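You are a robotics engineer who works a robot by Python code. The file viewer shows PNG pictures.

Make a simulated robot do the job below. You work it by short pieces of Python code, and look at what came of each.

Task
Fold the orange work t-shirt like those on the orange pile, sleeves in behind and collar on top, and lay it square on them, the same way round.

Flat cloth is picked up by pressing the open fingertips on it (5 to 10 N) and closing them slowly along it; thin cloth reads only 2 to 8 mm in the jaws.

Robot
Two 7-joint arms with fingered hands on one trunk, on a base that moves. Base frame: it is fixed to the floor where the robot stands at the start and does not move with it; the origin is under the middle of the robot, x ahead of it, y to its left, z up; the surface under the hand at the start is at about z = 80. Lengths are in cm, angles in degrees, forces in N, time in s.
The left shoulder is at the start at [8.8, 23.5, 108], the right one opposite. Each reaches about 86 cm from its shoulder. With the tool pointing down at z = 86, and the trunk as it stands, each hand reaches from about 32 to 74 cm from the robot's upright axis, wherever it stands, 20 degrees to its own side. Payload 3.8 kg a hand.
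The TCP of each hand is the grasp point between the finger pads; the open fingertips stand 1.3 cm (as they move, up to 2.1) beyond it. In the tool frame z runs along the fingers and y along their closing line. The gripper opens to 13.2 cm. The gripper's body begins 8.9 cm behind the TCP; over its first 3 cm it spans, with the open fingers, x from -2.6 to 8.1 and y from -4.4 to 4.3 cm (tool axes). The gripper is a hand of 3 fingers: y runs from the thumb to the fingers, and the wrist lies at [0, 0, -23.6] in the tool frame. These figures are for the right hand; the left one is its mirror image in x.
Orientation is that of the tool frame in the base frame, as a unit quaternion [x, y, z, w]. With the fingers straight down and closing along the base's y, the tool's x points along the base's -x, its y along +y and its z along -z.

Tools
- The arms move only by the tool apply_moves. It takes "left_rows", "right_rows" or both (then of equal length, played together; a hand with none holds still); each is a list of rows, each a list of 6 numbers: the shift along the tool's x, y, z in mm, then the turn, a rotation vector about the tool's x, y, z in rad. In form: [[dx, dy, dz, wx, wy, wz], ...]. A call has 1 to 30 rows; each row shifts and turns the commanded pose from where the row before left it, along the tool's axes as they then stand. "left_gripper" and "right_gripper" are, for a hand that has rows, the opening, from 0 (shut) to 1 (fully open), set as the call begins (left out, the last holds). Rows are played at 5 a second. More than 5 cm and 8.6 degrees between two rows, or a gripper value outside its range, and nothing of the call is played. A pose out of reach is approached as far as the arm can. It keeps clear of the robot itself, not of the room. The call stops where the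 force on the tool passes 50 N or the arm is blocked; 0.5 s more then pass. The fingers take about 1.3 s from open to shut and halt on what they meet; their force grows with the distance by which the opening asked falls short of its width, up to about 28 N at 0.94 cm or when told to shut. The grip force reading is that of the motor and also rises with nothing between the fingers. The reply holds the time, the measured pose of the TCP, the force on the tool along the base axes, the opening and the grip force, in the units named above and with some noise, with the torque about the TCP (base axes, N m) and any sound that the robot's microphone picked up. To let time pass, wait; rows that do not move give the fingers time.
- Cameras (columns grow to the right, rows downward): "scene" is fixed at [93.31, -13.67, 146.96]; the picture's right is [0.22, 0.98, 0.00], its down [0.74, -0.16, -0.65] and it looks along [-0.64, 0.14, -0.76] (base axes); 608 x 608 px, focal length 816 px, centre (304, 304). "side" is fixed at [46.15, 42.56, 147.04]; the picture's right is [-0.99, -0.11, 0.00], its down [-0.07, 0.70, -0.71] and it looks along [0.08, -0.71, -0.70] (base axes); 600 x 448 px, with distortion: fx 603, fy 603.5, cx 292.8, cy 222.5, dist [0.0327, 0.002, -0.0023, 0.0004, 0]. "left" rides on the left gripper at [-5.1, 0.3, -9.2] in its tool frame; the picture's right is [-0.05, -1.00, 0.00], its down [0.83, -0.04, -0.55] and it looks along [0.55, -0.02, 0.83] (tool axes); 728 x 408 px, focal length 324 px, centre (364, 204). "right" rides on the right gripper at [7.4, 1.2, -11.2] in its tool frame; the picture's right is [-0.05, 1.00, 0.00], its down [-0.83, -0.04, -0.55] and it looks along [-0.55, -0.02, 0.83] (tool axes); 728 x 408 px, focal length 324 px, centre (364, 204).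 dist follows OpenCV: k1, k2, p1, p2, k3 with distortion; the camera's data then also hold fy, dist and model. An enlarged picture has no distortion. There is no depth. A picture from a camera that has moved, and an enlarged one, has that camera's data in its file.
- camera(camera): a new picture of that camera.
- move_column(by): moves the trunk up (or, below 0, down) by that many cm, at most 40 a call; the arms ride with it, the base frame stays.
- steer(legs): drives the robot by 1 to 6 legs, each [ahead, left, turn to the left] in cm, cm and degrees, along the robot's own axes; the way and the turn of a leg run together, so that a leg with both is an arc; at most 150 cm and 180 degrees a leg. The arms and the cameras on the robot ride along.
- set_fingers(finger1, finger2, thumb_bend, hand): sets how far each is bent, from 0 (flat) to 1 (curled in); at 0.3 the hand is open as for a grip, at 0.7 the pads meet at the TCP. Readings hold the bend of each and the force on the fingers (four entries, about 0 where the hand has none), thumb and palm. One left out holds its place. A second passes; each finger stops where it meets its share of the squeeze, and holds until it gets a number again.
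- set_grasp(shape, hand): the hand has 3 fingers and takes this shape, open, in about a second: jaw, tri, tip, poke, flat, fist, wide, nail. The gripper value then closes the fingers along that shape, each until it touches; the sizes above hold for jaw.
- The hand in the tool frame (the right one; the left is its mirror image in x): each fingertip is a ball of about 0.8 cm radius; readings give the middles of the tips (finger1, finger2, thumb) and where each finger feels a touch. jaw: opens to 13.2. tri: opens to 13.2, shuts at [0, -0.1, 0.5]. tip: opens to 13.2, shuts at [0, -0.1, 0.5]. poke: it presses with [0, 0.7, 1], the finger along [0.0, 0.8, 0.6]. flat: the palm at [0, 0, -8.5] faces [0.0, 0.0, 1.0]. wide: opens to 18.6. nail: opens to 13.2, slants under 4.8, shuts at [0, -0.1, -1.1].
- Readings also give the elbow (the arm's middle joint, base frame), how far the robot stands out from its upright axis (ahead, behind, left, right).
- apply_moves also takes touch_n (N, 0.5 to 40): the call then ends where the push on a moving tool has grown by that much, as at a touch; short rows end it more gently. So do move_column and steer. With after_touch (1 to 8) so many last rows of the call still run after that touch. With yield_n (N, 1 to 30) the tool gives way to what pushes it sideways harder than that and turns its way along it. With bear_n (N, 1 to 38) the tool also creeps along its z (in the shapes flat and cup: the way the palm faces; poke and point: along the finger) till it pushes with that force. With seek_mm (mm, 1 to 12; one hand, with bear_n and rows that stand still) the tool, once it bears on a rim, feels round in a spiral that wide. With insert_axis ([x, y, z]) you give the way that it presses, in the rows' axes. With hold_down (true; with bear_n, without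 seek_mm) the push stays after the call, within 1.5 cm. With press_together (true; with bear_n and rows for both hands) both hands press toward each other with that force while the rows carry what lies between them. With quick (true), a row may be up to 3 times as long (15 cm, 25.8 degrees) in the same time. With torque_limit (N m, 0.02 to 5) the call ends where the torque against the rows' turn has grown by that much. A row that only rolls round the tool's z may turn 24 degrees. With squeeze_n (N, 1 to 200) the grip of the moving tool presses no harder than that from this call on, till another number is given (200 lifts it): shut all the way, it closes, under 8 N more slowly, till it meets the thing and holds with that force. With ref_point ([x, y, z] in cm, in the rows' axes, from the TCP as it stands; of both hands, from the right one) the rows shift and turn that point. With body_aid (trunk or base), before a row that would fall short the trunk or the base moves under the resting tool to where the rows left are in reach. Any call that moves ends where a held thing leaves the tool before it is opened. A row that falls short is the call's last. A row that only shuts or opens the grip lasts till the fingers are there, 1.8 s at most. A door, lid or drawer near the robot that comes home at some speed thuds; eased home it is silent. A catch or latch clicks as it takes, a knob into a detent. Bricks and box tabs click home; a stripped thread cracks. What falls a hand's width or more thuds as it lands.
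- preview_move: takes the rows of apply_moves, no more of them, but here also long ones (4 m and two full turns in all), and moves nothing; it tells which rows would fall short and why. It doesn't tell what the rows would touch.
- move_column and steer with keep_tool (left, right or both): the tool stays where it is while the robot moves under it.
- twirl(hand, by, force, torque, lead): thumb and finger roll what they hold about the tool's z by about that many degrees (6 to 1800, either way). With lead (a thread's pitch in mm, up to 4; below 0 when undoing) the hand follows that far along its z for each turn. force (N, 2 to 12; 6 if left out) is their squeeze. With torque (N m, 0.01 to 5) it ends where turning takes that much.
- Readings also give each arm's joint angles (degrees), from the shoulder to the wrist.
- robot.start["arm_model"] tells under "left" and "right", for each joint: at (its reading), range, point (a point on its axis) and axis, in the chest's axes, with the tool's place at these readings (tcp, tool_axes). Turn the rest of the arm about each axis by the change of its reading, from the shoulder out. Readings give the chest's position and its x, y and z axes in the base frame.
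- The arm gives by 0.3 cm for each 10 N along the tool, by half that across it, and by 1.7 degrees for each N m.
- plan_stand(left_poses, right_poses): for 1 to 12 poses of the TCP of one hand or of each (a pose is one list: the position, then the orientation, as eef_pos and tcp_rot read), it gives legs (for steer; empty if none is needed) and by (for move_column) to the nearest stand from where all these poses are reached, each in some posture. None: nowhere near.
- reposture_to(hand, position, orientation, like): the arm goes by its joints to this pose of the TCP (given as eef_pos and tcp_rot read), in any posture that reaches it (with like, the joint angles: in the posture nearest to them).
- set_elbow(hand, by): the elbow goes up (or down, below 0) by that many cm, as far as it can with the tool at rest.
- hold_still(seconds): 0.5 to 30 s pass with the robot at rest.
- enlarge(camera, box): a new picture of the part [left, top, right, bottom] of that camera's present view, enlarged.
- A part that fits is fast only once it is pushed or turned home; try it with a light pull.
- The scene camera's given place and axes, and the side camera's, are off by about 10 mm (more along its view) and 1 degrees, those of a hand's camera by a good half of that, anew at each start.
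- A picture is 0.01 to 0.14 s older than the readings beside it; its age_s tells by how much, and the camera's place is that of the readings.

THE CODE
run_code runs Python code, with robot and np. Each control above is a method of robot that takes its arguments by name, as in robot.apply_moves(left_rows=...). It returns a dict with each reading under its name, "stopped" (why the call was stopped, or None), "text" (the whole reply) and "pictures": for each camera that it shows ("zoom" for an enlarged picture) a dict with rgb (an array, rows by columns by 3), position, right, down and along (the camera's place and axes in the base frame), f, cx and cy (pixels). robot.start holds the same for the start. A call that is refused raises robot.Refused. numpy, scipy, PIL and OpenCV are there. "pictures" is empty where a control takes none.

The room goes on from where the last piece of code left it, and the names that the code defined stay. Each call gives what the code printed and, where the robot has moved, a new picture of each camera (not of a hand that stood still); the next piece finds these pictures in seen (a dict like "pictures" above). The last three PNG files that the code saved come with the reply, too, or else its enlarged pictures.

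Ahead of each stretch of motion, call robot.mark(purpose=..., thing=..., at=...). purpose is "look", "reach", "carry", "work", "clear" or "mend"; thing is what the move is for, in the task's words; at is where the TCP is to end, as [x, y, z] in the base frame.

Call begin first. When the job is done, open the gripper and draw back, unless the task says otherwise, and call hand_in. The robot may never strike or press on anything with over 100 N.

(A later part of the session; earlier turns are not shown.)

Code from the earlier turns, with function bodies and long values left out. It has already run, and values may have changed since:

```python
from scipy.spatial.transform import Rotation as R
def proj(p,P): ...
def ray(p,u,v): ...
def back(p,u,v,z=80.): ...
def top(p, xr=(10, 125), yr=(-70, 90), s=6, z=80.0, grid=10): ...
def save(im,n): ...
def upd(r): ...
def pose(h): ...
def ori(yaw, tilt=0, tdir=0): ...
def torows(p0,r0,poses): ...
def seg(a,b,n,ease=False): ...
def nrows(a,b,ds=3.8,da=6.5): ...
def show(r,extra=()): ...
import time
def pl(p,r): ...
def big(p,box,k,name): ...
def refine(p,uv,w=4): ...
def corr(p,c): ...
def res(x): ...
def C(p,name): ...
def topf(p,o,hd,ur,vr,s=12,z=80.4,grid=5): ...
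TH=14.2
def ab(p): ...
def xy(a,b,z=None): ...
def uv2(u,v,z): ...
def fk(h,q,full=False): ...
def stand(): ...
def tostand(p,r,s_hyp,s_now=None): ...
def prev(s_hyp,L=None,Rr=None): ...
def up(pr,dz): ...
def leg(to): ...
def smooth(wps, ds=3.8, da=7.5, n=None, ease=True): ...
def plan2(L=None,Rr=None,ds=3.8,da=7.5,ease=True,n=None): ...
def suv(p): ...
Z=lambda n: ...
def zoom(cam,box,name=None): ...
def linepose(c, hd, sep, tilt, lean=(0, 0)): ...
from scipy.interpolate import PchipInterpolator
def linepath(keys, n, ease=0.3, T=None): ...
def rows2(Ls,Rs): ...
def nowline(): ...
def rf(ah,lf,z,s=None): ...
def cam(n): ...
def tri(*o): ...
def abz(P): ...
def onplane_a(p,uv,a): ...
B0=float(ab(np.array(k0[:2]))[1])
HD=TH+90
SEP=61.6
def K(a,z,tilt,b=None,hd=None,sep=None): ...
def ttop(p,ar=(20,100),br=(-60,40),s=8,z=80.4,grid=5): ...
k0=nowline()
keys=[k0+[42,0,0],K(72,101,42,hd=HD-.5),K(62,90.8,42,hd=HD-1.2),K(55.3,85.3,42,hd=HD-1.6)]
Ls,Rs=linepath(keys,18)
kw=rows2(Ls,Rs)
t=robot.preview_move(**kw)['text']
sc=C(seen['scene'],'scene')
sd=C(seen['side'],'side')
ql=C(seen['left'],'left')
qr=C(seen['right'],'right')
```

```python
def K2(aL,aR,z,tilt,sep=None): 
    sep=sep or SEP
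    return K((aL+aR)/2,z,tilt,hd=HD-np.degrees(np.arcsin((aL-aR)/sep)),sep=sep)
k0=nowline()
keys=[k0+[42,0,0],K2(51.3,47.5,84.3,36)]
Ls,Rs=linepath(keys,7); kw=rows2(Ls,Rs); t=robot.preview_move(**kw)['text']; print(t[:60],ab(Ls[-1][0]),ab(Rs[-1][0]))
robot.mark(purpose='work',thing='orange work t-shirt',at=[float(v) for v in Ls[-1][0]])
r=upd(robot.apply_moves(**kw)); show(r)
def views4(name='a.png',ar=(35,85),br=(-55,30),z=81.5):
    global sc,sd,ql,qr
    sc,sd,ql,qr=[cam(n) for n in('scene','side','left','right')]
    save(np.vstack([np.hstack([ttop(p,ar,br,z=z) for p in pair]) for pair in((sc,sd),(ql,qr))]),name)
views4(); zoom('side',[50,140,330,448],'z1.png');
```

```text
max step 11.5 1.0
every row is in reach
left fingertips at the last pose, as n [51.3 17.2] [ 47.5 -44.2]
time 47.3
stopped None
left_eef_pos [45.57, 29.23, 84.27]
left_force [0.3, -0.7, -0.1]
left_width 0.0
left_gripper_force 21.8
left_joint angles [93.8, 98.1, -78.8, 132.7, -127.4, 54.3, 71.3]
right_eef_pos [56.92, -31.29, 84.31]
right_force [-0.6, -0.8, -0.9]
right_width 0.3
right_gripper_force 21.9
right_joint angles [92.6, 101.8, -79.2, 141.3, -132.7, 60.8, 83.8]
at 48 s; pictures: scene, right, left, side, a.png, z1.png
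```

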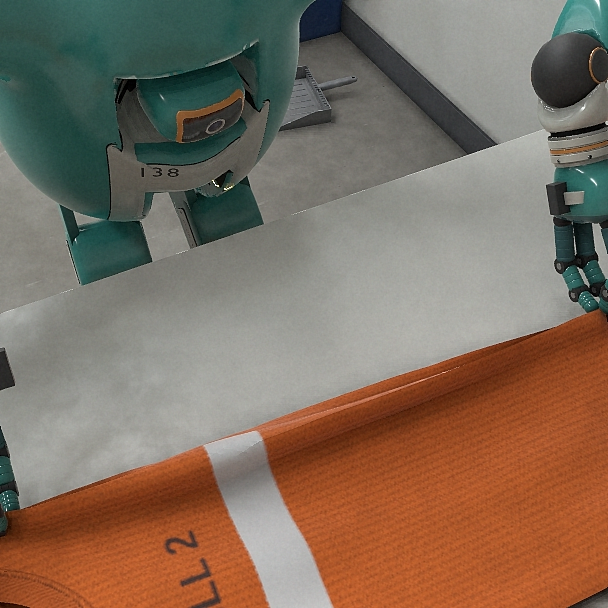

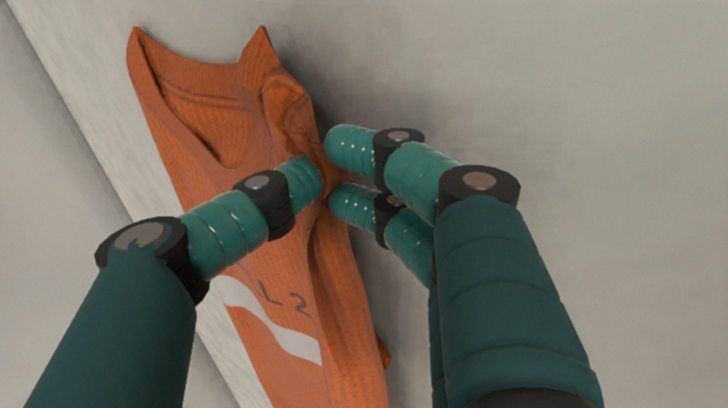

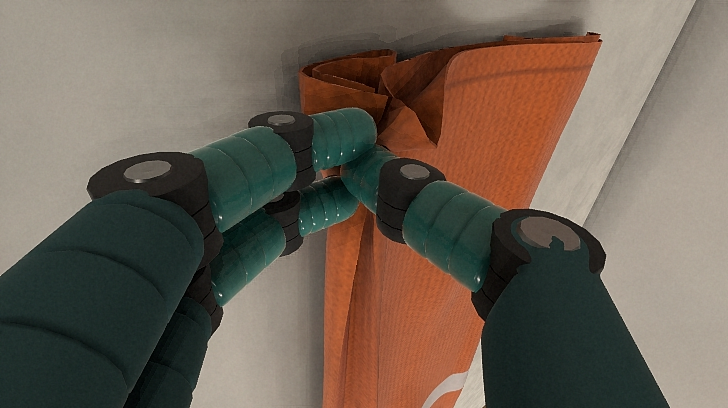

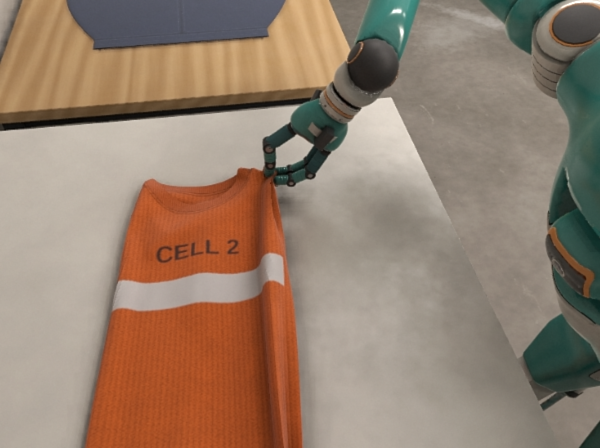

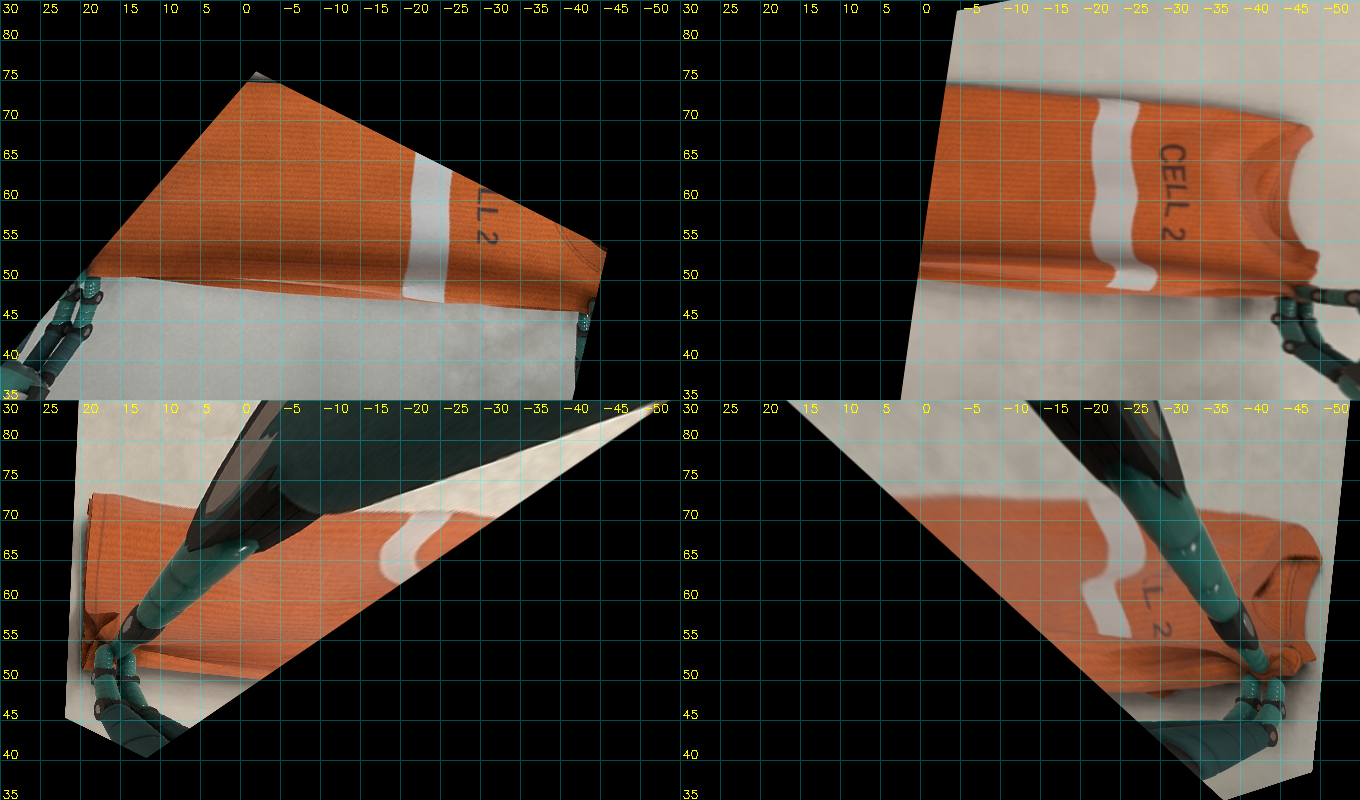

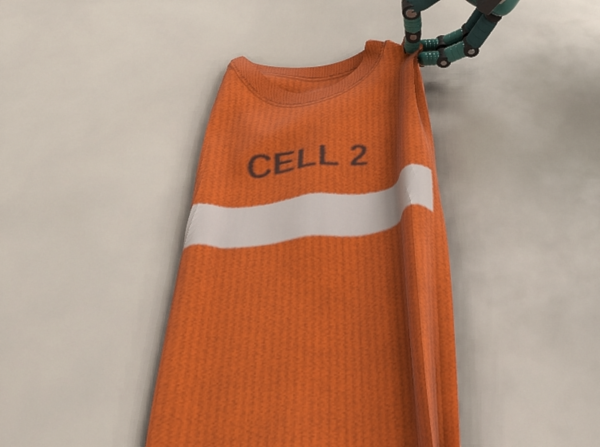

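```python
from scipy.linalg import solveh_banded,cho_factor,cho_solve
def chain(path,L,c=1.4,mu=.3,muc=.7,h=.5,th_=.55,dt=.004,state=None,rec=False):
    # 2D cross-section, node 0 in the hand; path: rows of (t,a,z); units cm, s, mass 1 per node
    N=int(round(L/h))+1; g=981.; kb=g*c**3/h**4; ks=3e6
    D2=np.zeros((N-2,N)); i=np.arange(N-2); D2[i,i]=1;D2[i,i+1]=-2;D2[i,i+2]=1
    Kb=kb*D2.T@D2; Ai=np.linalg.inv(np.eye(N)/dt**2+Kb)
    path=np.array(path,float)
    X=np.c_[np.full(N,path[0,1]),path[0,2]-h*np.arange(N)] if state is None else state.copy()
    Vv=np.zeros_like(X); I,J=np.triu_indices(N,4); out=[]
    w=np.ones(N); w[0]=0; lam_n=np.zeros(N)
    for t in np.arange(path[0,0],path[-1,0]+.4,dt):
        H=np.array([np.interp(t,path[:,0],path[:,1]),np.interp(t,path[:,0],path[:,2])])
        Vv*=.97; Y=X+dt*Vv; Y[:,1]-=g*dt*dt
        Y=Ai@Y/dt**2; Y[0]=H
        ln=np.zeros(N); lt=np.zeros(N)
        d=X[I]-X[J]; m=(d*d).sum(1)<(th_*1.6)**2; Ii,Jj=I[m],J[m]
        for it in range(4):
            e=Y[1:]-Y[:-1]; l=np.linalg.norm(e,axis=1); n=e/l[:,None]
            ab_=np.zeros((2,N-1)); ab_[1]=w[1:]+w[:-1]+1e-4; ab_[0,1:]=-w[1:-1]*(n[1:]*n[:-1]).sum(1)
            lam=solveh_banded(ab_,l-h)[:,None]*n
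            Y[:-1]+=w[:-1,None]*lam; Y[1:]-=w[1:,None]*lam
            if len(Ii):
                d=Y[Ii]-Y[Jj]; l=np.linalg.norm(d,axis=1)+1e-9; pen=np.maximum(th_-l,0); n=d/l[:,None]
                rel=(Y[Ii]-X[Ii])-(Y[Jj]-X[Jj]); tg=rel-(rel*n).sum(1)[:,None]*n; tl=np.linalg.norm(tg,axis=1)+1e-12
                cr=.4*(pen[:,None]*n-tg*np.minimum(1,muc*pen/tl)[:,None])
                np.add.at(Y,Ii,cr); np.add.at(Y,Jj,-cr); Y[0]=H
            dn=np.maximum(80.25-Y[:,1],-ln); ln+=dn; Y[:,1]+=dn
            nt=np.clip(lt-(Y[:,0]-X[:,0]),-mu*ln,mu*ln); Y[:,0]+=nt-lt; lt=nt
        Vv=(Y-X)/dt; X=Y
    return X
def crease(X,h=.5): i=np.argmax(X[:,0]); return round(14.3-1.4-i*h,1),round(X[i,0],1),round(X[-1,0],1),round(X[i-6:i+6,1].max()-80,1)
t0=time.time(); STT={}
p1=[(0,48,134),(.8,52,129.5),(2.3,65,119),(4,79,104.5)]; p2=[(0,79,104.5),(.9,73,101),(2.4,63,90.8),(3.6,56.5,85.3)]; p3=[(0,56.5,85.3),(1.4,50.5,84.3)]
for L in(37.5,49.5):
  for c_,mu in[(1.2,.25),(1.8,.25),(1.5,.45)]:
    X1=chain(p1,L,c_,mu); X2=chain(p2,L,c_,mu,state=X1); X3=chain(p3,L,c_,mu,state=X2); STT[L,c_,mu]=X3
    print(L,c_,mu,'end',X1[-1].round(1),crease(X2),crease(X3),round(time.time()-t0))
```

```text
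37.5 1.2 0.25 end [63.7 80.2] (np.float64(-9.6), np.float64(77.1), np.float64(62.1), np.float64(0.8)) (np.float64(-9.6), np.float64(71.6), np.float64(56.6), np.float64(0.7)) 1
37.5 1.8 0.25 end [63.7 80.2] (np.float64(-9.1), np.float64(76.8), np.float64(61.6), np.float64(0.7)) (np.float64(-9.1), np.float64(71.3), np.float64(56.1), np.float64(0.7)) 1
37.5 1.5 0.45 end [63.7 80.2] (np.float64(-10.1), np.float64(77.9), np.float64(63.5), np.float64(0.8)) (np.float64(-11.1), np.float64(73.2), np.float64(60.1), np.float64(0.8)) 2
49.5 1.2 0.25 end [49.7 80.2] (np.float64(-9.1), np.float64(76.7), np.float64(49.2), np.float64(0.7)) (np.float64(-9.6), np.float64(71.8), np.float64(44.8), np.float64(0.8)) 3
49.5 1.8 0.25 end [49.7 80.2] (np.float64(-9.1), np.float64(76.7), np.float64(49.2), np.float64(0.8)) (np.float64(-9.6), np.float64(72.0), np.float64(45.3), np.float64(0.8)) 3
49.5 1.5 0.45 end [49.7 80.2] (np.float64(-9.1), np.float64(76.9), np.float64(49.7), np.float64(0.7)) (np.float64(-11.6), np.float64(73.9), np.float64(49.1), np.float64(0.7)) 4
at 48 s; pictures: none, as the robot has not moved
```

```python
import inspect
_src='''
def chain(path,L,c=1.4,mu=.3,muc=.7,h=.5,th_=.55,dt=.004,state=None,damp=.992):
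    N=int(round(L/h))+1; g=981.; kb=g*c**3/h**4
    D2=np.zeros((N-2,N)); i=np.arange(N-2); D2[i,i]=1;D2[i,i+1]=-2;D2[i,i+2]=1
    Kb=kb*D2.T@D2
    path=np.array(path,float)
    X=np.c_[np.full(N,path[0,1]),path[0,2]-h*np.arange(N)] if state is None else state.copy()
    Vv=np.zeros_like(X); I,J=np.triu_indices(N,4); w=np.ones(N); w[0]=0
    for t in np.arange(path[0,0],path[-1,0]+.4,dt):
        H=np.array([np.interp(t,path[:,0],path[:,1]),np.interp(t,path[:,0],path[:,2])])
        Vv*=damp; Vv[1:-1]+=.1*(Vv[2:]+Vv[:-2]-2*Vv[1:-1]); Y=X+dt*Vv-dt*dt*(Kb@X); Y[:,1]-=g*dt*dt; Y[0]=H
        ln=np.zeros(N); lt=np.zeros(N)
        d=X[I]-X[J]; m=(d*d).sum(1)<(th_*1.6)**2; Ii,Jj=I[m],J[m]
        for it in range(2):
            e=Y[1:]-Y[:-1]; l=np.linalg.norm(e,axis=1); n=e/l[:,None]
            ab_=np.zeros((2,N-1)); ab_[1]=w[1:]+w[:-1]+1e-4; ab_[0,1:]=-w[1:-1]*(n[1:]*n[:-1]).sum(1)
            lam=solveh_banded(ab_,l-h)[:,None]*n
            Y[:-1]+=w[:-1,None]*lam; Y[1:]-=w[1:,None]*lam
            if len(Ii):
                d=Y[Ii]-Y[Jj]; l=np.linalg.norm(d,axis=1)+1e-9; pen=np.maximum(th_-l,0); n=d/l[:,None]
                rel=(Y[Ii]-X[Ii])-(Y[Jj]-X[Jj]); tg=rel-(rel*n).sum(1)[:,None]*n; tl=np.linalg.norm(tg,axis=1)+1e-12
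                cr=.3*(pen[:,None]*n-tg*np.minimum(1,muc*pen/tl)[:,None])
                np.add.at(Y,Ii,cr); np.add.at(Y,Jj,-cr); Y[0]=H
            dn=np.maximum(80.25-Y[:,1],-ln); ln+=dn; Y[:,1]+=dn
            nt=np.clip(lt-(Y[:,0]-X[:,0]),-mu*ln,mu*ln); Y[:,0]+=nt-lt; lt=nt
        Vv=(Y-X)/dt; X=Y
    return X
'''
exec(_src)
KW=dict(dt=.001,damp=.998)
def crease(X,h=.5): i=np.argmax(X[:,0]); return [float(v) for v in(round(14.3-1.4-i*h,1),round(X[i,0],1),round(X[-1,0],1),round(X[i-6:i+6,1].max()-80,1))]
t0=time.time(); STT={}
for L in(37.5,49.5):
  for c_,mu in[(1.2,.25),(1.8,.25),(1.5,.4)]:
    X1=chain(p1,L,c_,mu,**KW); X2=chain(p2,L,c_,mu,state=X1,**KW); X3=chain(p3,L,c_,mu,state=X2,**KW); STT[L,c_,mu]=X3
    print(L,c_,mu,'end',X1[-1].round(1),crease(X2),crease(X3),round(time.time()-t0))
```

```text
37.5 1.2 0.25 end [65.5 80.2] [-11.1, 78.3, 64.9, 1.3] [-11.1, 72.7, 59.4, 1.3] 2
37.5 1.8 0.25 end [65.5 80.2] [-11.1, 78.1, 65.0, 1.9] [-11.6, 72.8, 60.3, 1.9] 3
37.5 1.5 0.4 end [65.5 80.2] [-11.1, 78.5, 65.5, 1.6] [-13.1, 74.3, 63.0, 1.6] 5
49.5 1.2 0.25 end [51.6 80.2] [-10.1, 77.6, 51.3, 1.3] [-10.6, 72.5, 46.8, 1.3] 7
49.5 1.8 0.25 end [51.6 80.2] [-10.1, 77.3, 51.5, 1.9] [-11.1, 73.1, 48.3, 1.9] 10
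49.5 1.5 0.4 end [51.6 80.2] [-10.1, 77.5, 51.6, 1.6] [-12.1, 74.2, 50.3, 1.6] 12
at 48 s; pictures: none, as the robot has not moved
```

```python
for L in(37.5,49.5):
    STT[L]=chain(p3,L,1.5,.28,state=chain(p2,L,1.5,.28,state=chain(p1,L,1.5,.28,**KW),**KW),**KW); print(L,crease(STT[L]))
def tryp(ap,zp,ae,mid=0):
    pu=[(0,50.5,84.3),(1.2,56+(ap-70)*.2,93),(2.8,ap,zp)]
    pd=[(0,ap,zp),(.9,ap-6,zp-3.5+mid),(2.2,(ap-6+ae)/2,(zp-3.5+84)/2+mid),(3.6,ae,83.5)]
    o=[]
    for L in(37.5,49.5):
        X=chain(pu,L,1.5,.28,state=STT[L],**KW); Y=chain(pd,L,1.5,.28,state=X,**KW); o.append((crease(X)[::2],crease(Y)))
    print(ap,zp,ae,mid,o)
for ap,zp,ae in[(69,106,45),(69,108,45),(74,108,46),(78,108,50),(78,110,50)]: tryp(ap,zp,ae)
tryp(74,106,45,2)
```

```text
37.5 [-11.6, 73.0, 60.3, 1.6]
49.5 [-11.6, 73.1, 48.3, 1.6]
69 106 45 0 [([-12.1, 60.3], [-14.1, 70.4, 60.2, 1.6]), ([-12.1, 48.3], [-14.1, 70.5, 48.3, 1.6])]
69 108 45 0 [([-13.6, 60.2], [-14.6, 69.6, 60.2, 1.6]), ([-13.6, 48.3], [-14.6, 69.7, 48.3, 1.6])]
Traceback (most recent call last):
  File "code33", line 11, in <module>
    for ap,zp,ae in[(69,106,45),(69,108,45),(74,108,46),(78,108,50),(78,110,50)]: tryp(ap,zp,ae)
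                                                                                  ~~~~^^^^^^^^^^
  File "code33", line 9, in tryp
    X=chain(pu,L,1.5,.28,state=STT[L],**KW); Y=chain(pd,L,1.5,.28,state=X,**KW); o.append((crease(X)[::2],crease(Y)))
                                                                                           ~~~~~~^^^
  File "code32", line 33, in crease
    def crease(X,h=.5): i=np.argmax(X[:,0]); return [float(v) for v in(round(14.3-1.4-i*h,1),round(X[i,0],1),round(X[-1,0],1),round(X[i-6:i+6,1].max()-80,1))]
                                                                                                                                    ~~~~~~~~~~~~~~~~^^
ValueError: zero-size array to reduction operation maximum which has no identity
at 48 s; pictures: none, as the robot has not moved
```

```python
def crease(X,h=.5):
    i=14+np.argmax(X[14:,0]); return [float(v) for v in(round(14.3-1.4-i*h,1),round(X[i,0],1),round(X[-1,0],1))]
def tryp(ap,zp,ae):
    pu=[(0,50.5,84.3),(1.2,58,94),(2.4,69,zp-1.5),(3.4,ap,zp)]
    pd=[(0,ap,zp),(.9,ap-6,zp-3.5),(2.4,ap-17,zp-3.5-(zp-87)*.58),(3.6,ae,83.8)]
    o=[]
    for L in(37.5,49.5):
        X=chain(pu,L,1.5,.28,state=STT[L],**KW); Y=chain(pd,L,1.5,.28,state=X,**KW); o.append((X[-1,0].round(1),crease(Y)))
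    print(ap,zp,ae,o)
for ap,zp,ae in[(78,106,50),(78,107,50),(78,109,50),(80,107,51),(80,109,51)]: tryp(ap,zp,ae)
```

```text
78 106 50 [(np.float64(61.1), [-10.1, 71.6, 57.7]), (np.float64(48.3), [-10.6, 72.1, 46.4])]
78 107 50 [(np.float64(62.7), [-11.1, 72.1, 59.0]), (np.float64(48.3), [-10.6, 72.3, 46.9])]
78 109 50 [(np.float64(66.2), [-14.1, 75.1, 64.9]), (np.float64(49.6), [-11.6, 73.2, 48.5])]
80 107 51 [(np.float64(65.6), [-11.6, 73.7, 61.3]), (np.float64(49.5), [-10.6, 73.3, 47.8])]
80 109 51 [(np.float64(68.7), [-14.6, 76.4, 66.7]), (np.float64(52.8), [-12.1, 74.7, 50.7])]
at 48 s; pictures: none, as the robot has not moved
```

```python
def tryp(ap,zp,am,ae,mu=.28):
    pu=[(0,50.5,84.3),(1.2,58,94),(2.4,69,zp-1),(3.4,ap,zp)]
    pd=[(0,ap,zp),((ap-am)/9,am,zp-.5),((ap-am)/9+2.6,ae,83.8)]
    o=[]
    for L in(37.5,49.5):
        X=chain(pu,L,1.5,mu,state=STT[L],**KW); Y=chain(pd,L,1.5,mu,state=X,**KW); o.append((float(X[-1,0].round(1)),crease(Y)))
    print(ap,zp,am,ae,mu,o)
for a_ in[(78,105,66,46),(78,106.5,66,46),(78,108,66,46),(82,106.5,70,49),(82,108.5,70,49),(82,106.5,70,49,.22),(82,106.5,70,49,.34)]: tryp(*a_)
```

```text
78 105 66 46 0.28 [(60.4, [-13.6, 70.7, 60.0]), (48.3, [-13.1, 70.8, 47.9])]
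78 106.5 66 46 0.28 [(61.8, [-14.6, 71.3, 61.8]), (48.3, [-14.1, 70.5, 48.3])]
78 108 66 46 0.28 [(64.6, [-16.6, 72.0, 64.6]), (48.5, [-14.6, 70.2, 48.5])]
82 106.5 70 49 0.28 [(67.6, [-16.1, 75.9, 67.6]), (51.9, [-13.6, 74.3, 51.9])]
82 108.5 70 49 0.28 [(70.4, [-18.1, 76.7, 70.4]), (55.1, [-16.1, 75.3, 55.1])]
82 106.5 70 49 0.22 [(68.3, [-16.1, 76.2, 68.3]), (53.1, [-14.6, 74.8, 53.1])]
82 106.5 70 49 0.34 [(67.0, [-15.6, 75.7, 67.0]), (50.9, [-13.1, 73.8, 50.9])]
at 48 s; pictures: none, as the robot has not moved
```

```python
def linepose(c,hd,sep,tilt,lean=(0,0),dz=0):
    d=np.array([np.cos(np.radians(hd)),np.sin(np.radians(hd)),0]); out=[]; hs=np.sqrt(sep**2-dz**2)
    for sg,ln in zip((1,-1),lean):
        a=np.radians(hd-90); ax=np.array([np.sin(a),-np.cos(a),0])
        out.append((np.asarray(c,float)+sg*(d*hs+np.array([0,0,dz]))/2,R.from_rotvec(ax*np.radians(tilt))*ori(hd,ln,hd)))
    return out
def abpath(keys,n,ease=.3):
    # keys: [aL,zL,aR,zR,tilt]; starts from the present poses
    l,r_=abz(pose('left')[0]),abz(pose('right')[0])
    tl=np.degrees(np.arccos(-pose('left')[1].as_matrix()[2,2]))
    Kk=np.array([[l[0],l[2],r_[0],r_[2],tl]]+keys,float); T=np.r_[0,np.cumsum(np.linalg.norm(np.diff(Kk[:,:4],axis=0),axis=1))]
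    sp=PchipInterpolator(T,Kk); Ls=[];Rs=[]
    for k in range(1,n+1):
        t=k/n; t=(1-ease)*t+ease*(3*t*t-2*t**3); v=sp(t*T[-1])
        a,b=linepose(xy((v[0]+v[2])/2,B0,(v[1]+v[3])/2),HD-np.degrees(np.arcsin((v[0]-v[2])/SEP)),SEP,v[4],dz=v[1]-v[3]); Ls.append(a);Rs.append(b)
    return Ls,Rs
Ls,Rs=abpath([[57,94,54,95,38],[68,104.5,67,107,42],[79,106.5,81,109,44]],18); kw=rows2(Ls,Rs); t=robot.preview_move(**kw)['text']; print(t[:60])
if 'every row' in t:
    robot.mark(purpose='mend',thing='orange work t-shirt',at=[float(v) for v in Ls[-1][0]])
    r=upd(robot.apply_moves(**kw)); show(r); views4(ar=(45,95),z=80.4); zoom('side',[0,60,280,400],'z1.png')
```

```text
max step 30.2 0.8
every row is in reach
left fingertips at the last pose, as n
time 51.9
stopped None
left_eef_pos [72.31, 35.96, 106.62]
left_force [0.2, -1.1, 0.2]
left_width 0.0
left_gripper_force 21.9
left_joint angles [120.5, 62.8, -71.0, 60.5, -104.4, 65.5, 29.5]
right_eef_pos [89.36, -22.89, 109.09]
right_force [-1.1, -1.4, -1.6]
right_width 0.28
right_gripper_force 22.1
right_joint angles [123.2, 58.0, -69.0, 45.7, -99.4, 66.1, 15.0]
at 53 s; pictures: scene, right, left, side, a.png, z1.png
```

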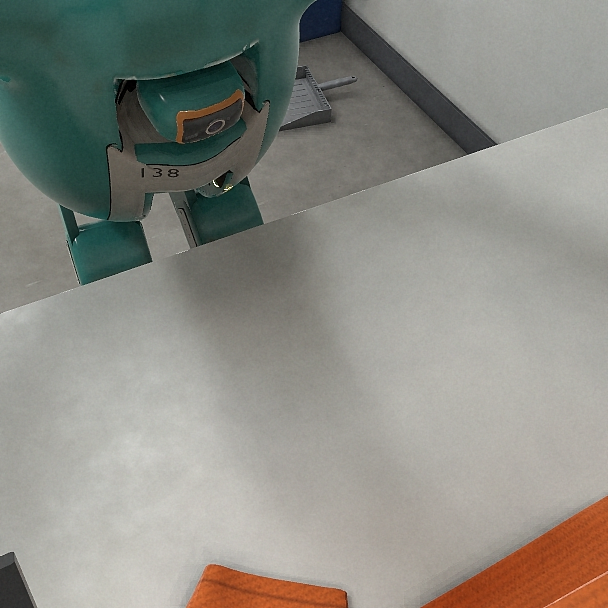

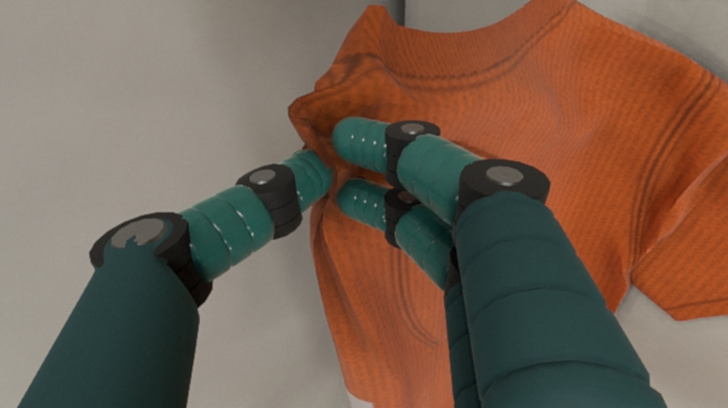

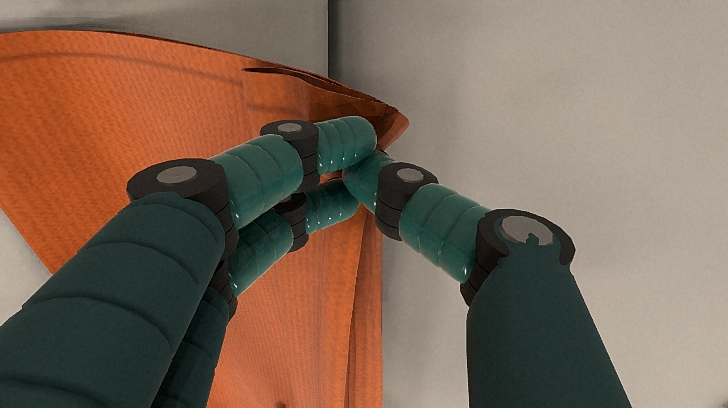

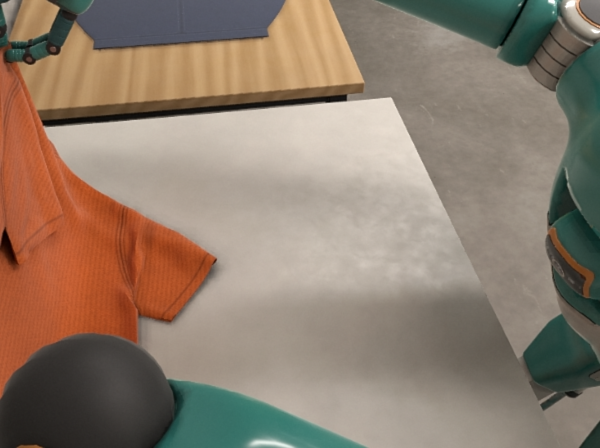

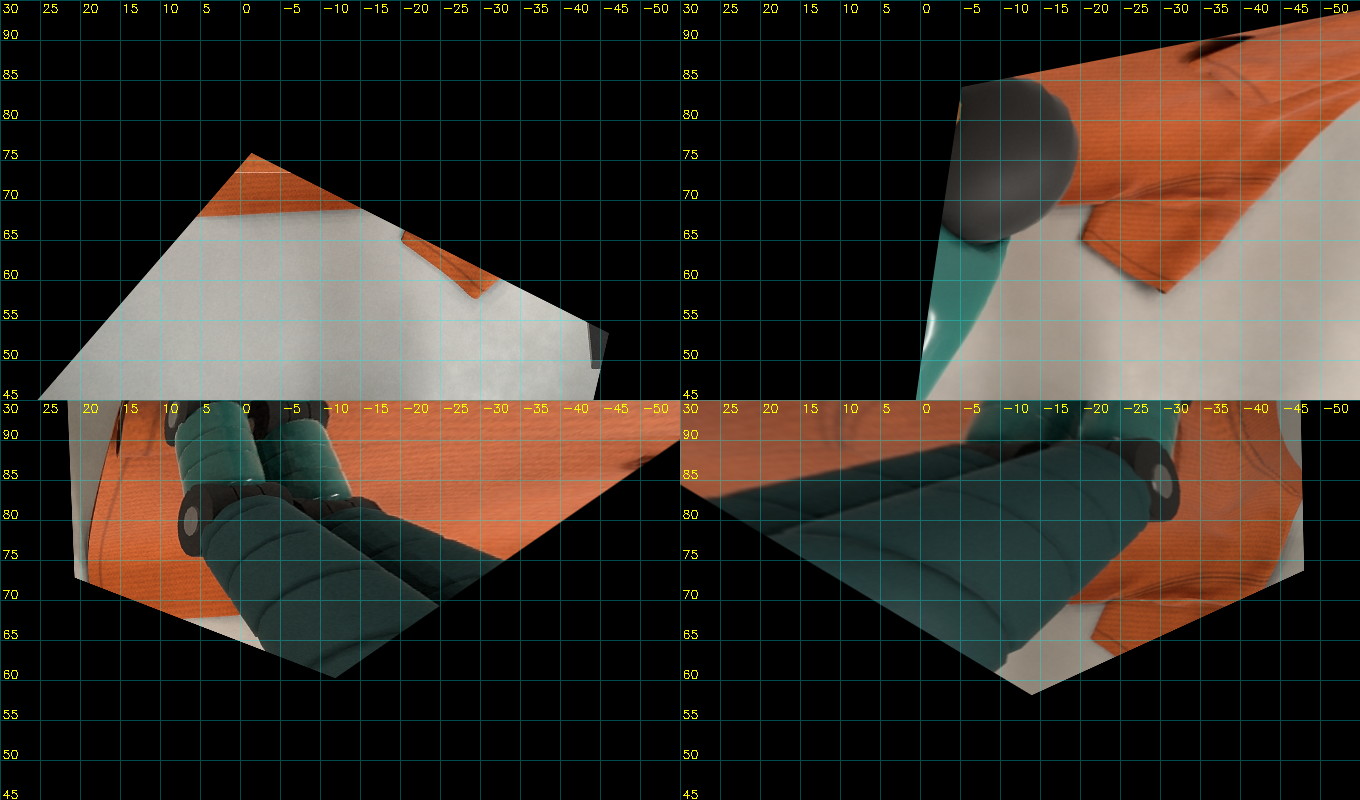

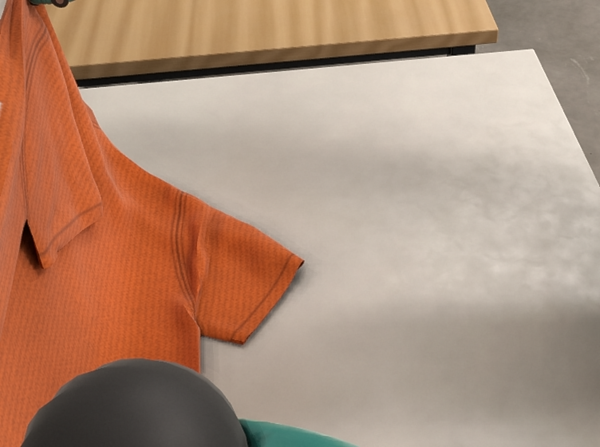

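```python
def mk(L,ap,zp,end):
    X=chain([(0,50.5,84.3),(1.2,58,94),(2.4,69,zp-1),(3.4,ap,zp)],L,1.5,.28,state=STT[L],**KW)
    return X
for nm,L,ap,zp,zm,am,ae in[('hem',37.5,81.7,106.6,105.6,70.5,51.8),('chest',37.5,82.5,108,106.6,72.2,53.5),('sleeve',49.5,85,109,107.2,73,54.3)]:
    X=mk(L,ap,zp,0); Y=chain([(0,ap,zp),(1.1,am,zm),(2.4,(am+ae)/2-1.5,(zm+84)/2+1),(3.7,ae,83.8)],L,1.5,.28,state=X,**KW); print(nm,X[-1,0].round(1),crease(Y))
Ls,Rs=abpath([[69.5,105.6,72,107.2,43],[58.6,95.8,61.2,96.6,40],[50.8,83.9,53.3,83.9,38]],21); kw=rows2(Ls,Rs); t=robot.preview_move(**kw)['text']; print(t[:60])
```

```text
hem 67.4 [-15.1, 76.3, 67.4]
chest 70.4 [-16.6, 78.1, 70.4]
sleeve 59.9 [-17.1, 79.1, 59.9]
max step 23.2 0.5
every row is in reach
left fingertips at the last pose, as n
at 53 s; pictures: scene, side
```

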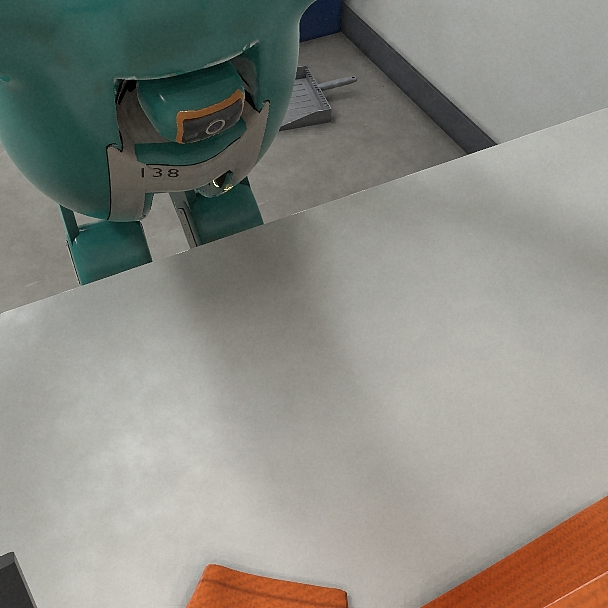

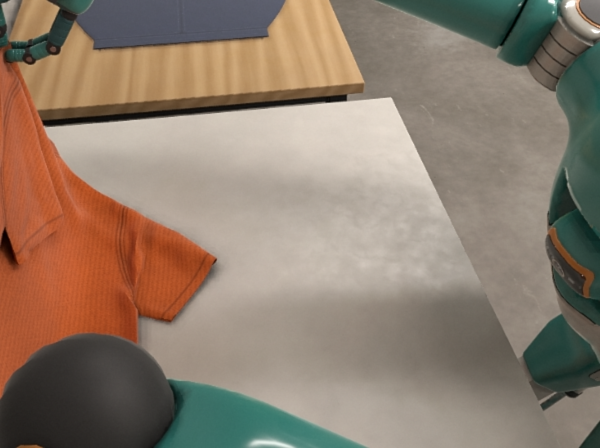

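```python
XS={'hem':(37.5,81.7,106.6),'chest':(37.5,81.7,108),'sleeve':(49.5,84,109)}
X0={k:mk(*v,0) for k,v in XS.items()}; print({k:v[-1,0].round(1) for k,v in X0.items()})
def run(nm,am,zm,ae,bulge):
    L,ap,zp=XS[nm]
    Y=chain([(0,ap,zp),(1.1,am,zm),(2.4,(am+ae)/2-bulge,(zm+84)/2+bulge),(3.7,ae,83.8)],L,1.5,.28,state=X0[nm],**KW); print(nm,am,zm,ae,bulge,crease(Y))
run('hem',70.5,105,52.8,.7); run('hem',70.5,104.3,52.3,.7); run('hem',70.5,105,52.3,0)
run('chest',72,105.5,54.5,.7); run('chest',72,105,54.2,0)
run('sleeve',73,106,55,.7); run('sleeve',73,105.5,55,0)
```

```text
{'hem': np.float64(67.4), 'chest': np.float64(69.4), 'sleeve': np.float64(58.6)}
hem 70.5 105 52.8 0.7 [-15.1, 76.6, 67.3]
hem 70.5 104.3 52.3 0.7 [-14.6, 76.8, 67.4]
hem 70.5 105 52.3 0 [-14.6, 76.8, 67.4]
chest 72 105.5 54.5 0.7 [-15.6, 78.1, 69.4]
chest 72 105 54.2 0 [-15.1, 78.7, 69.4]
sleeve 73 106 55 0.7 [-15.6, 79.1, 58.6]
sleeve 73 105.5 55 0 [-15.1, 79.6, 58.6]
at 53 s; pictures: none, as the robot has not moved
```

```python
Ls,Rs=abpath([[69.5,104.3,72,105.8,43],[59.8,94.8,62.7,95.3,40],[51.4,83.9,54,83.9,38]],20); kw=rows2(Ls,Rs); t=robot.preview_move(**kw)['text']; print(t[:60])
if 'every row' in t:
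    robot.mark(purpose='work',thing='orange work t-shirt',at=[float(v) for v in Ls[-1][0]])
    r=upd(robot.apply_moves(**kw)); show(r); views4(ar=(40,90),z=81.3); zoom('side',[20,140,300,448],'z1.png')
```

```text
max step 22.9 0.5
every row is in reach
left fingertips at the last pose, as n
time 57.8
stopped None
left_eef_pos [45.56, 29.34, 83.89]
left_force [0.4, -0.8, 0.4]
left_width 0.0
left_gripper_force 22.2
left_joint angles [94.4, 95.8, -81.0, 134.3, -134.4, 59.2, 81.9]
right_eef_pos [63.29, -29.63, 83.75]
right_force [-1.0, -0.8, -1.1]
right_width 0.3
right_gripper_force 22.0
right_joint angles [92.3, 96.4, -79.3, 128.3, -131.2, 51.6, 72.6]
at 58 s; pictures: scene, right, left, side, a.png, z1.png
```

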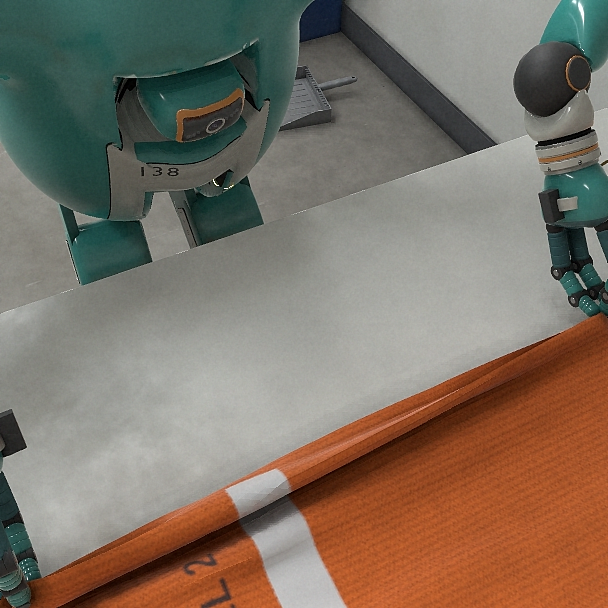

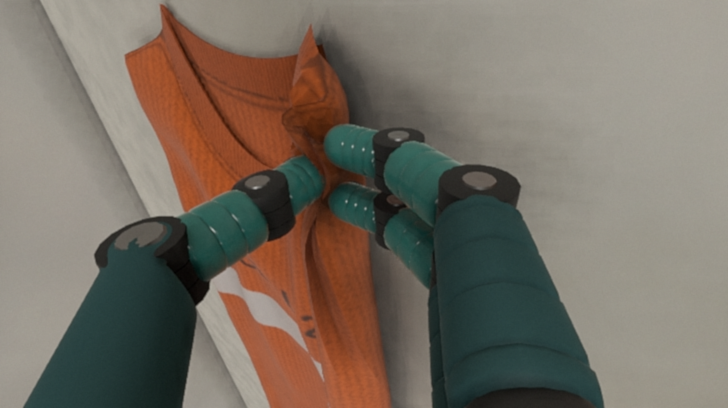

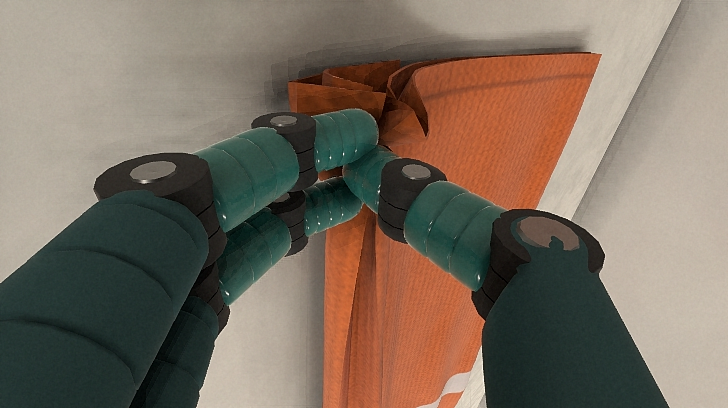

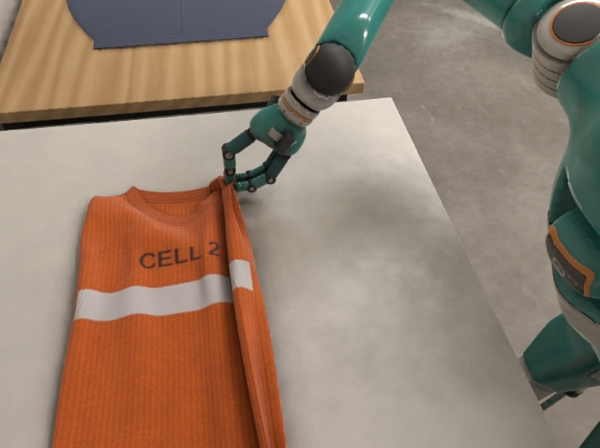

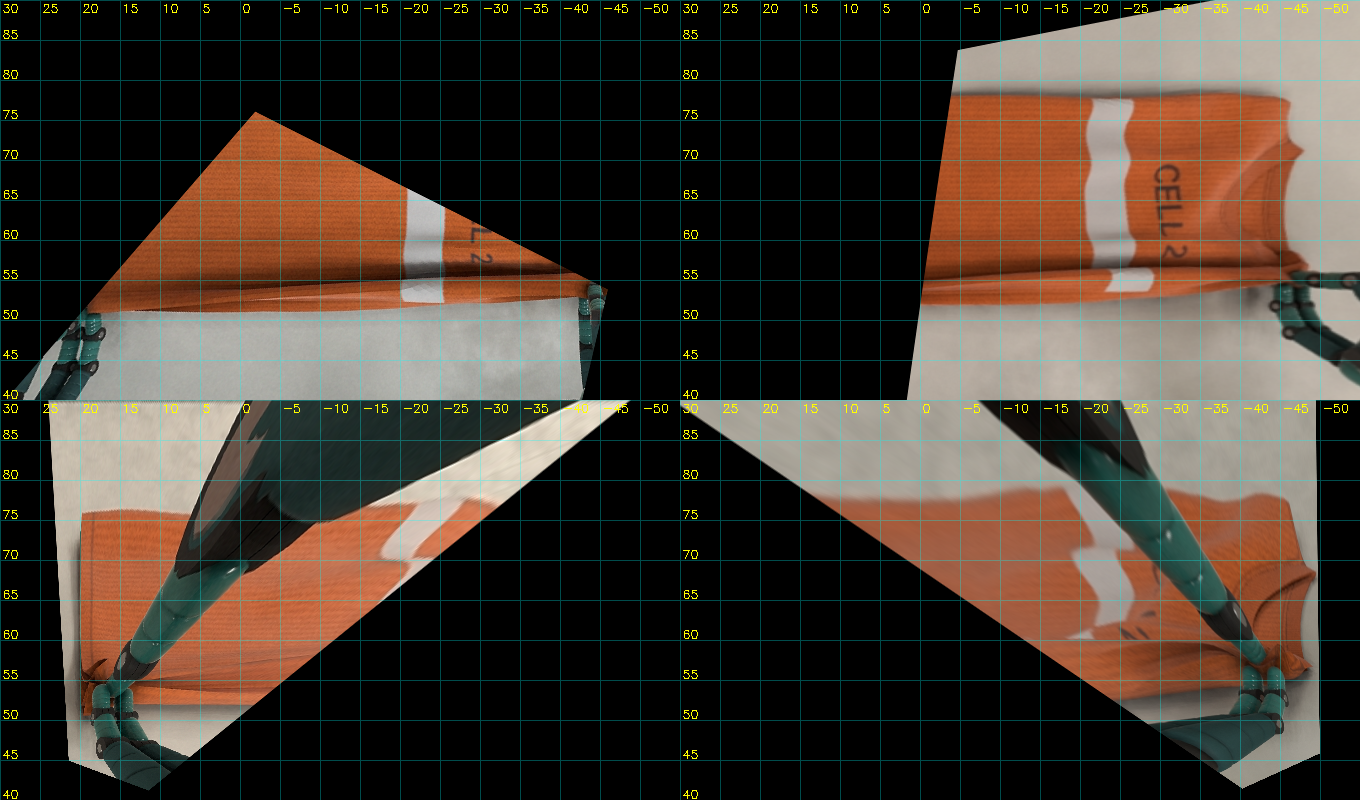

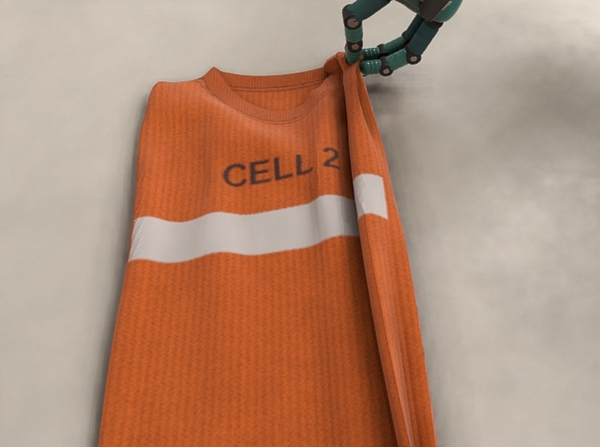

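```python
Ls,Rs=abpath([[48.4,83.4,49.8,83.4,34]],5); kw=rows2(Ls,Rs); t=robot.preview_move(**kw)['text']; print(t[:60])
if 'every row' in t:
    robot.mark(purpose='work',thing='orange work t-shirt',at=[float(v) for v in Ls[-1][0]])
    r=upd(robot.apply_moves(**kw)); show(r); views4(ar=(40,90),z=81.3); zoom('side',[20,140,320,448],'z1.png')
```

```text
max step 9.9 1.2
every row is in reach
left fingertips at the last pose, as n
time 59.6
stopped None
left_eef_pos [42.67, 28.67, 83.37]
left_force [0.5, -1.3, 0.1]
left_width 0.0
left_gripper_force 21.9
left_joint angles [93.9, 98.8, -80.7, 137.5, -129.6, 59.0, 79.0]
right_eef_pos [59.17, -30.75, 83.4]
right_force [-0.8, -0.5, -1.0]
right_width 0.3
right_gripper_force 22.0
right_joint angles [91.8, 99.8, -78.6, 134.4, -127.3, 55.3, 73.0]
at 60 s; pictures: scene, right, left, side, a.png, z1.png
```

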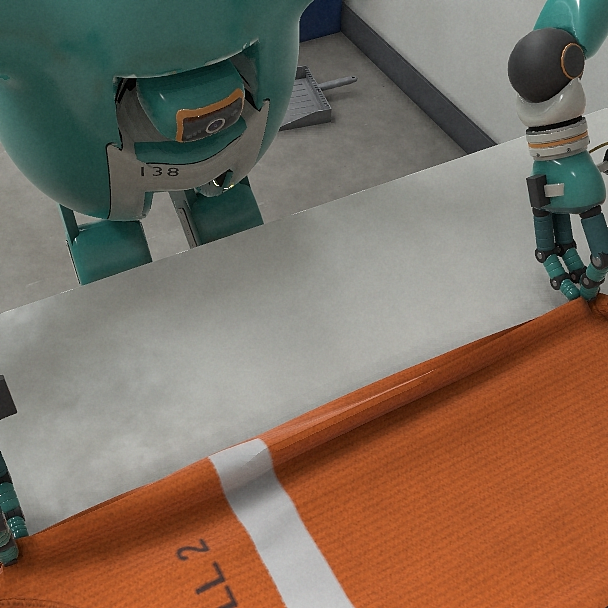

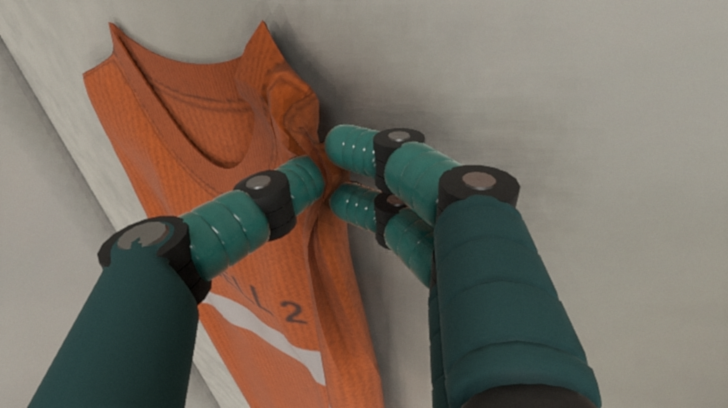

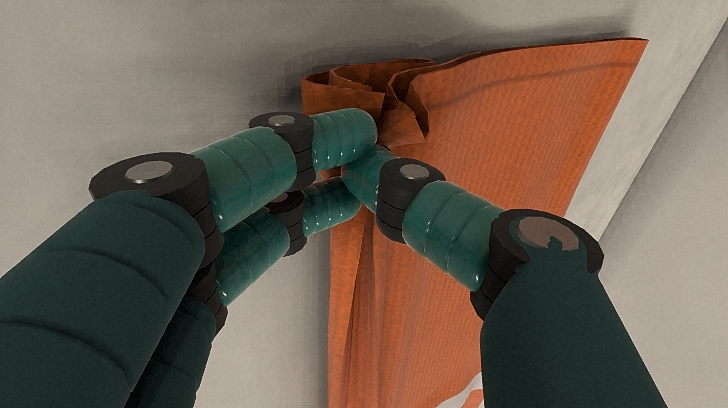

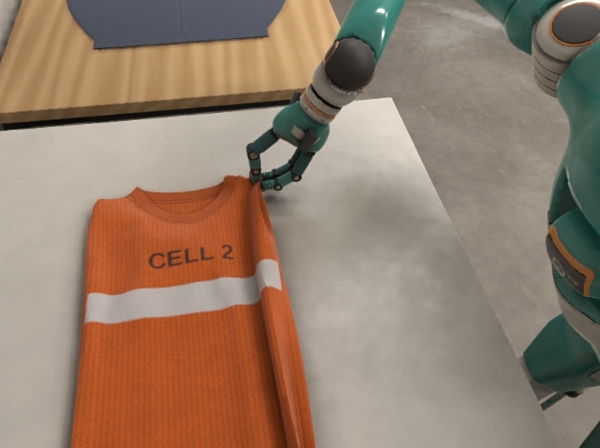

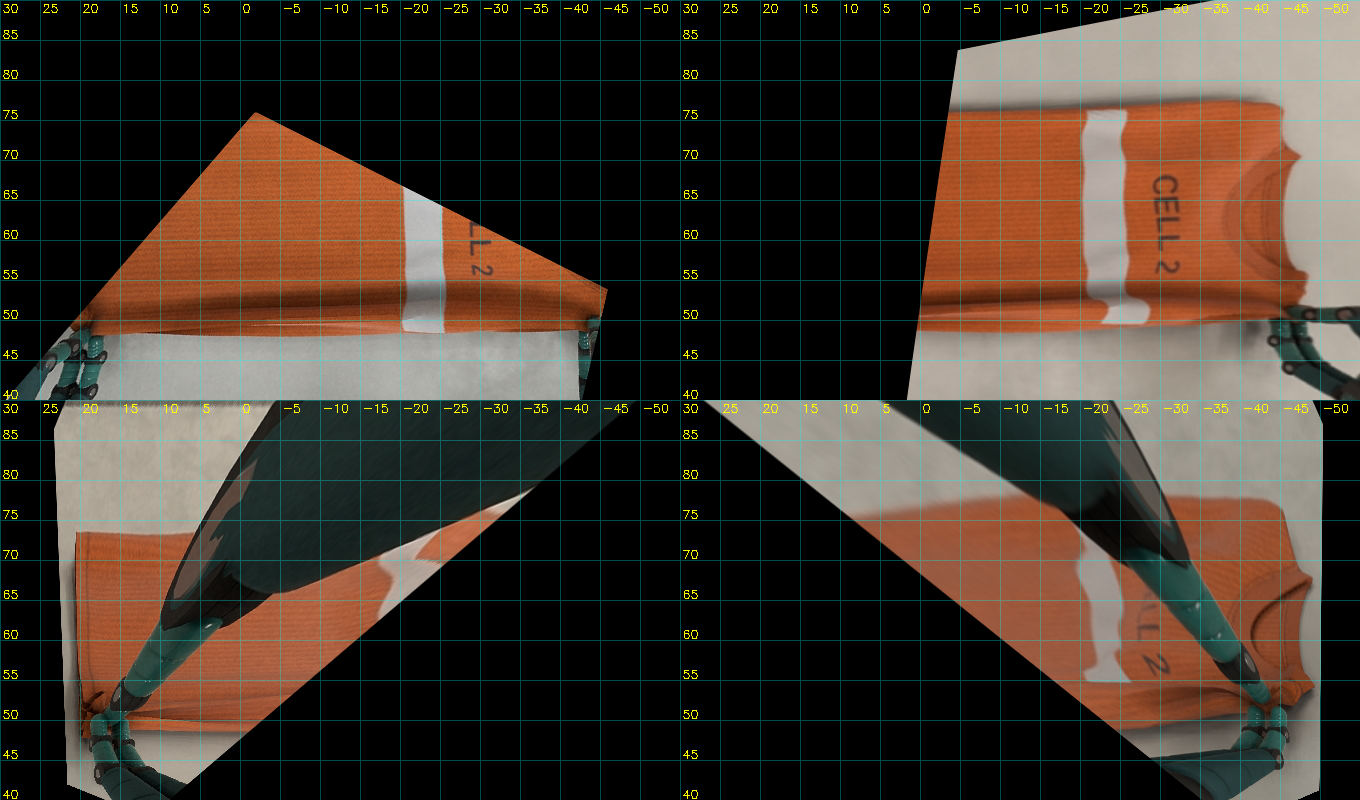

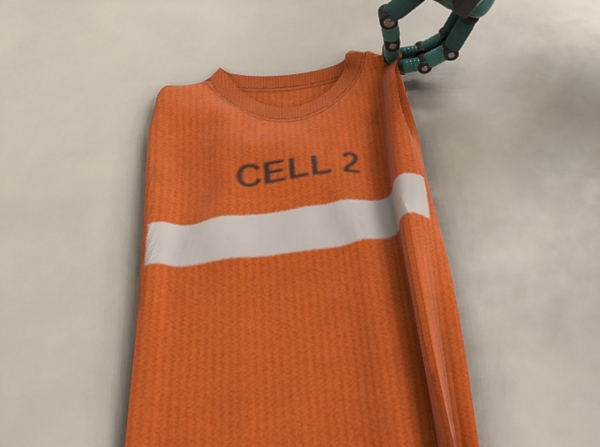

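```python
zoom('left',[280,30,480,150],'z1.png'); zoom('right',[200,0,420,200],'z2.png');
```

```text
at 60 s; pictures: z1.png, z2.png
```

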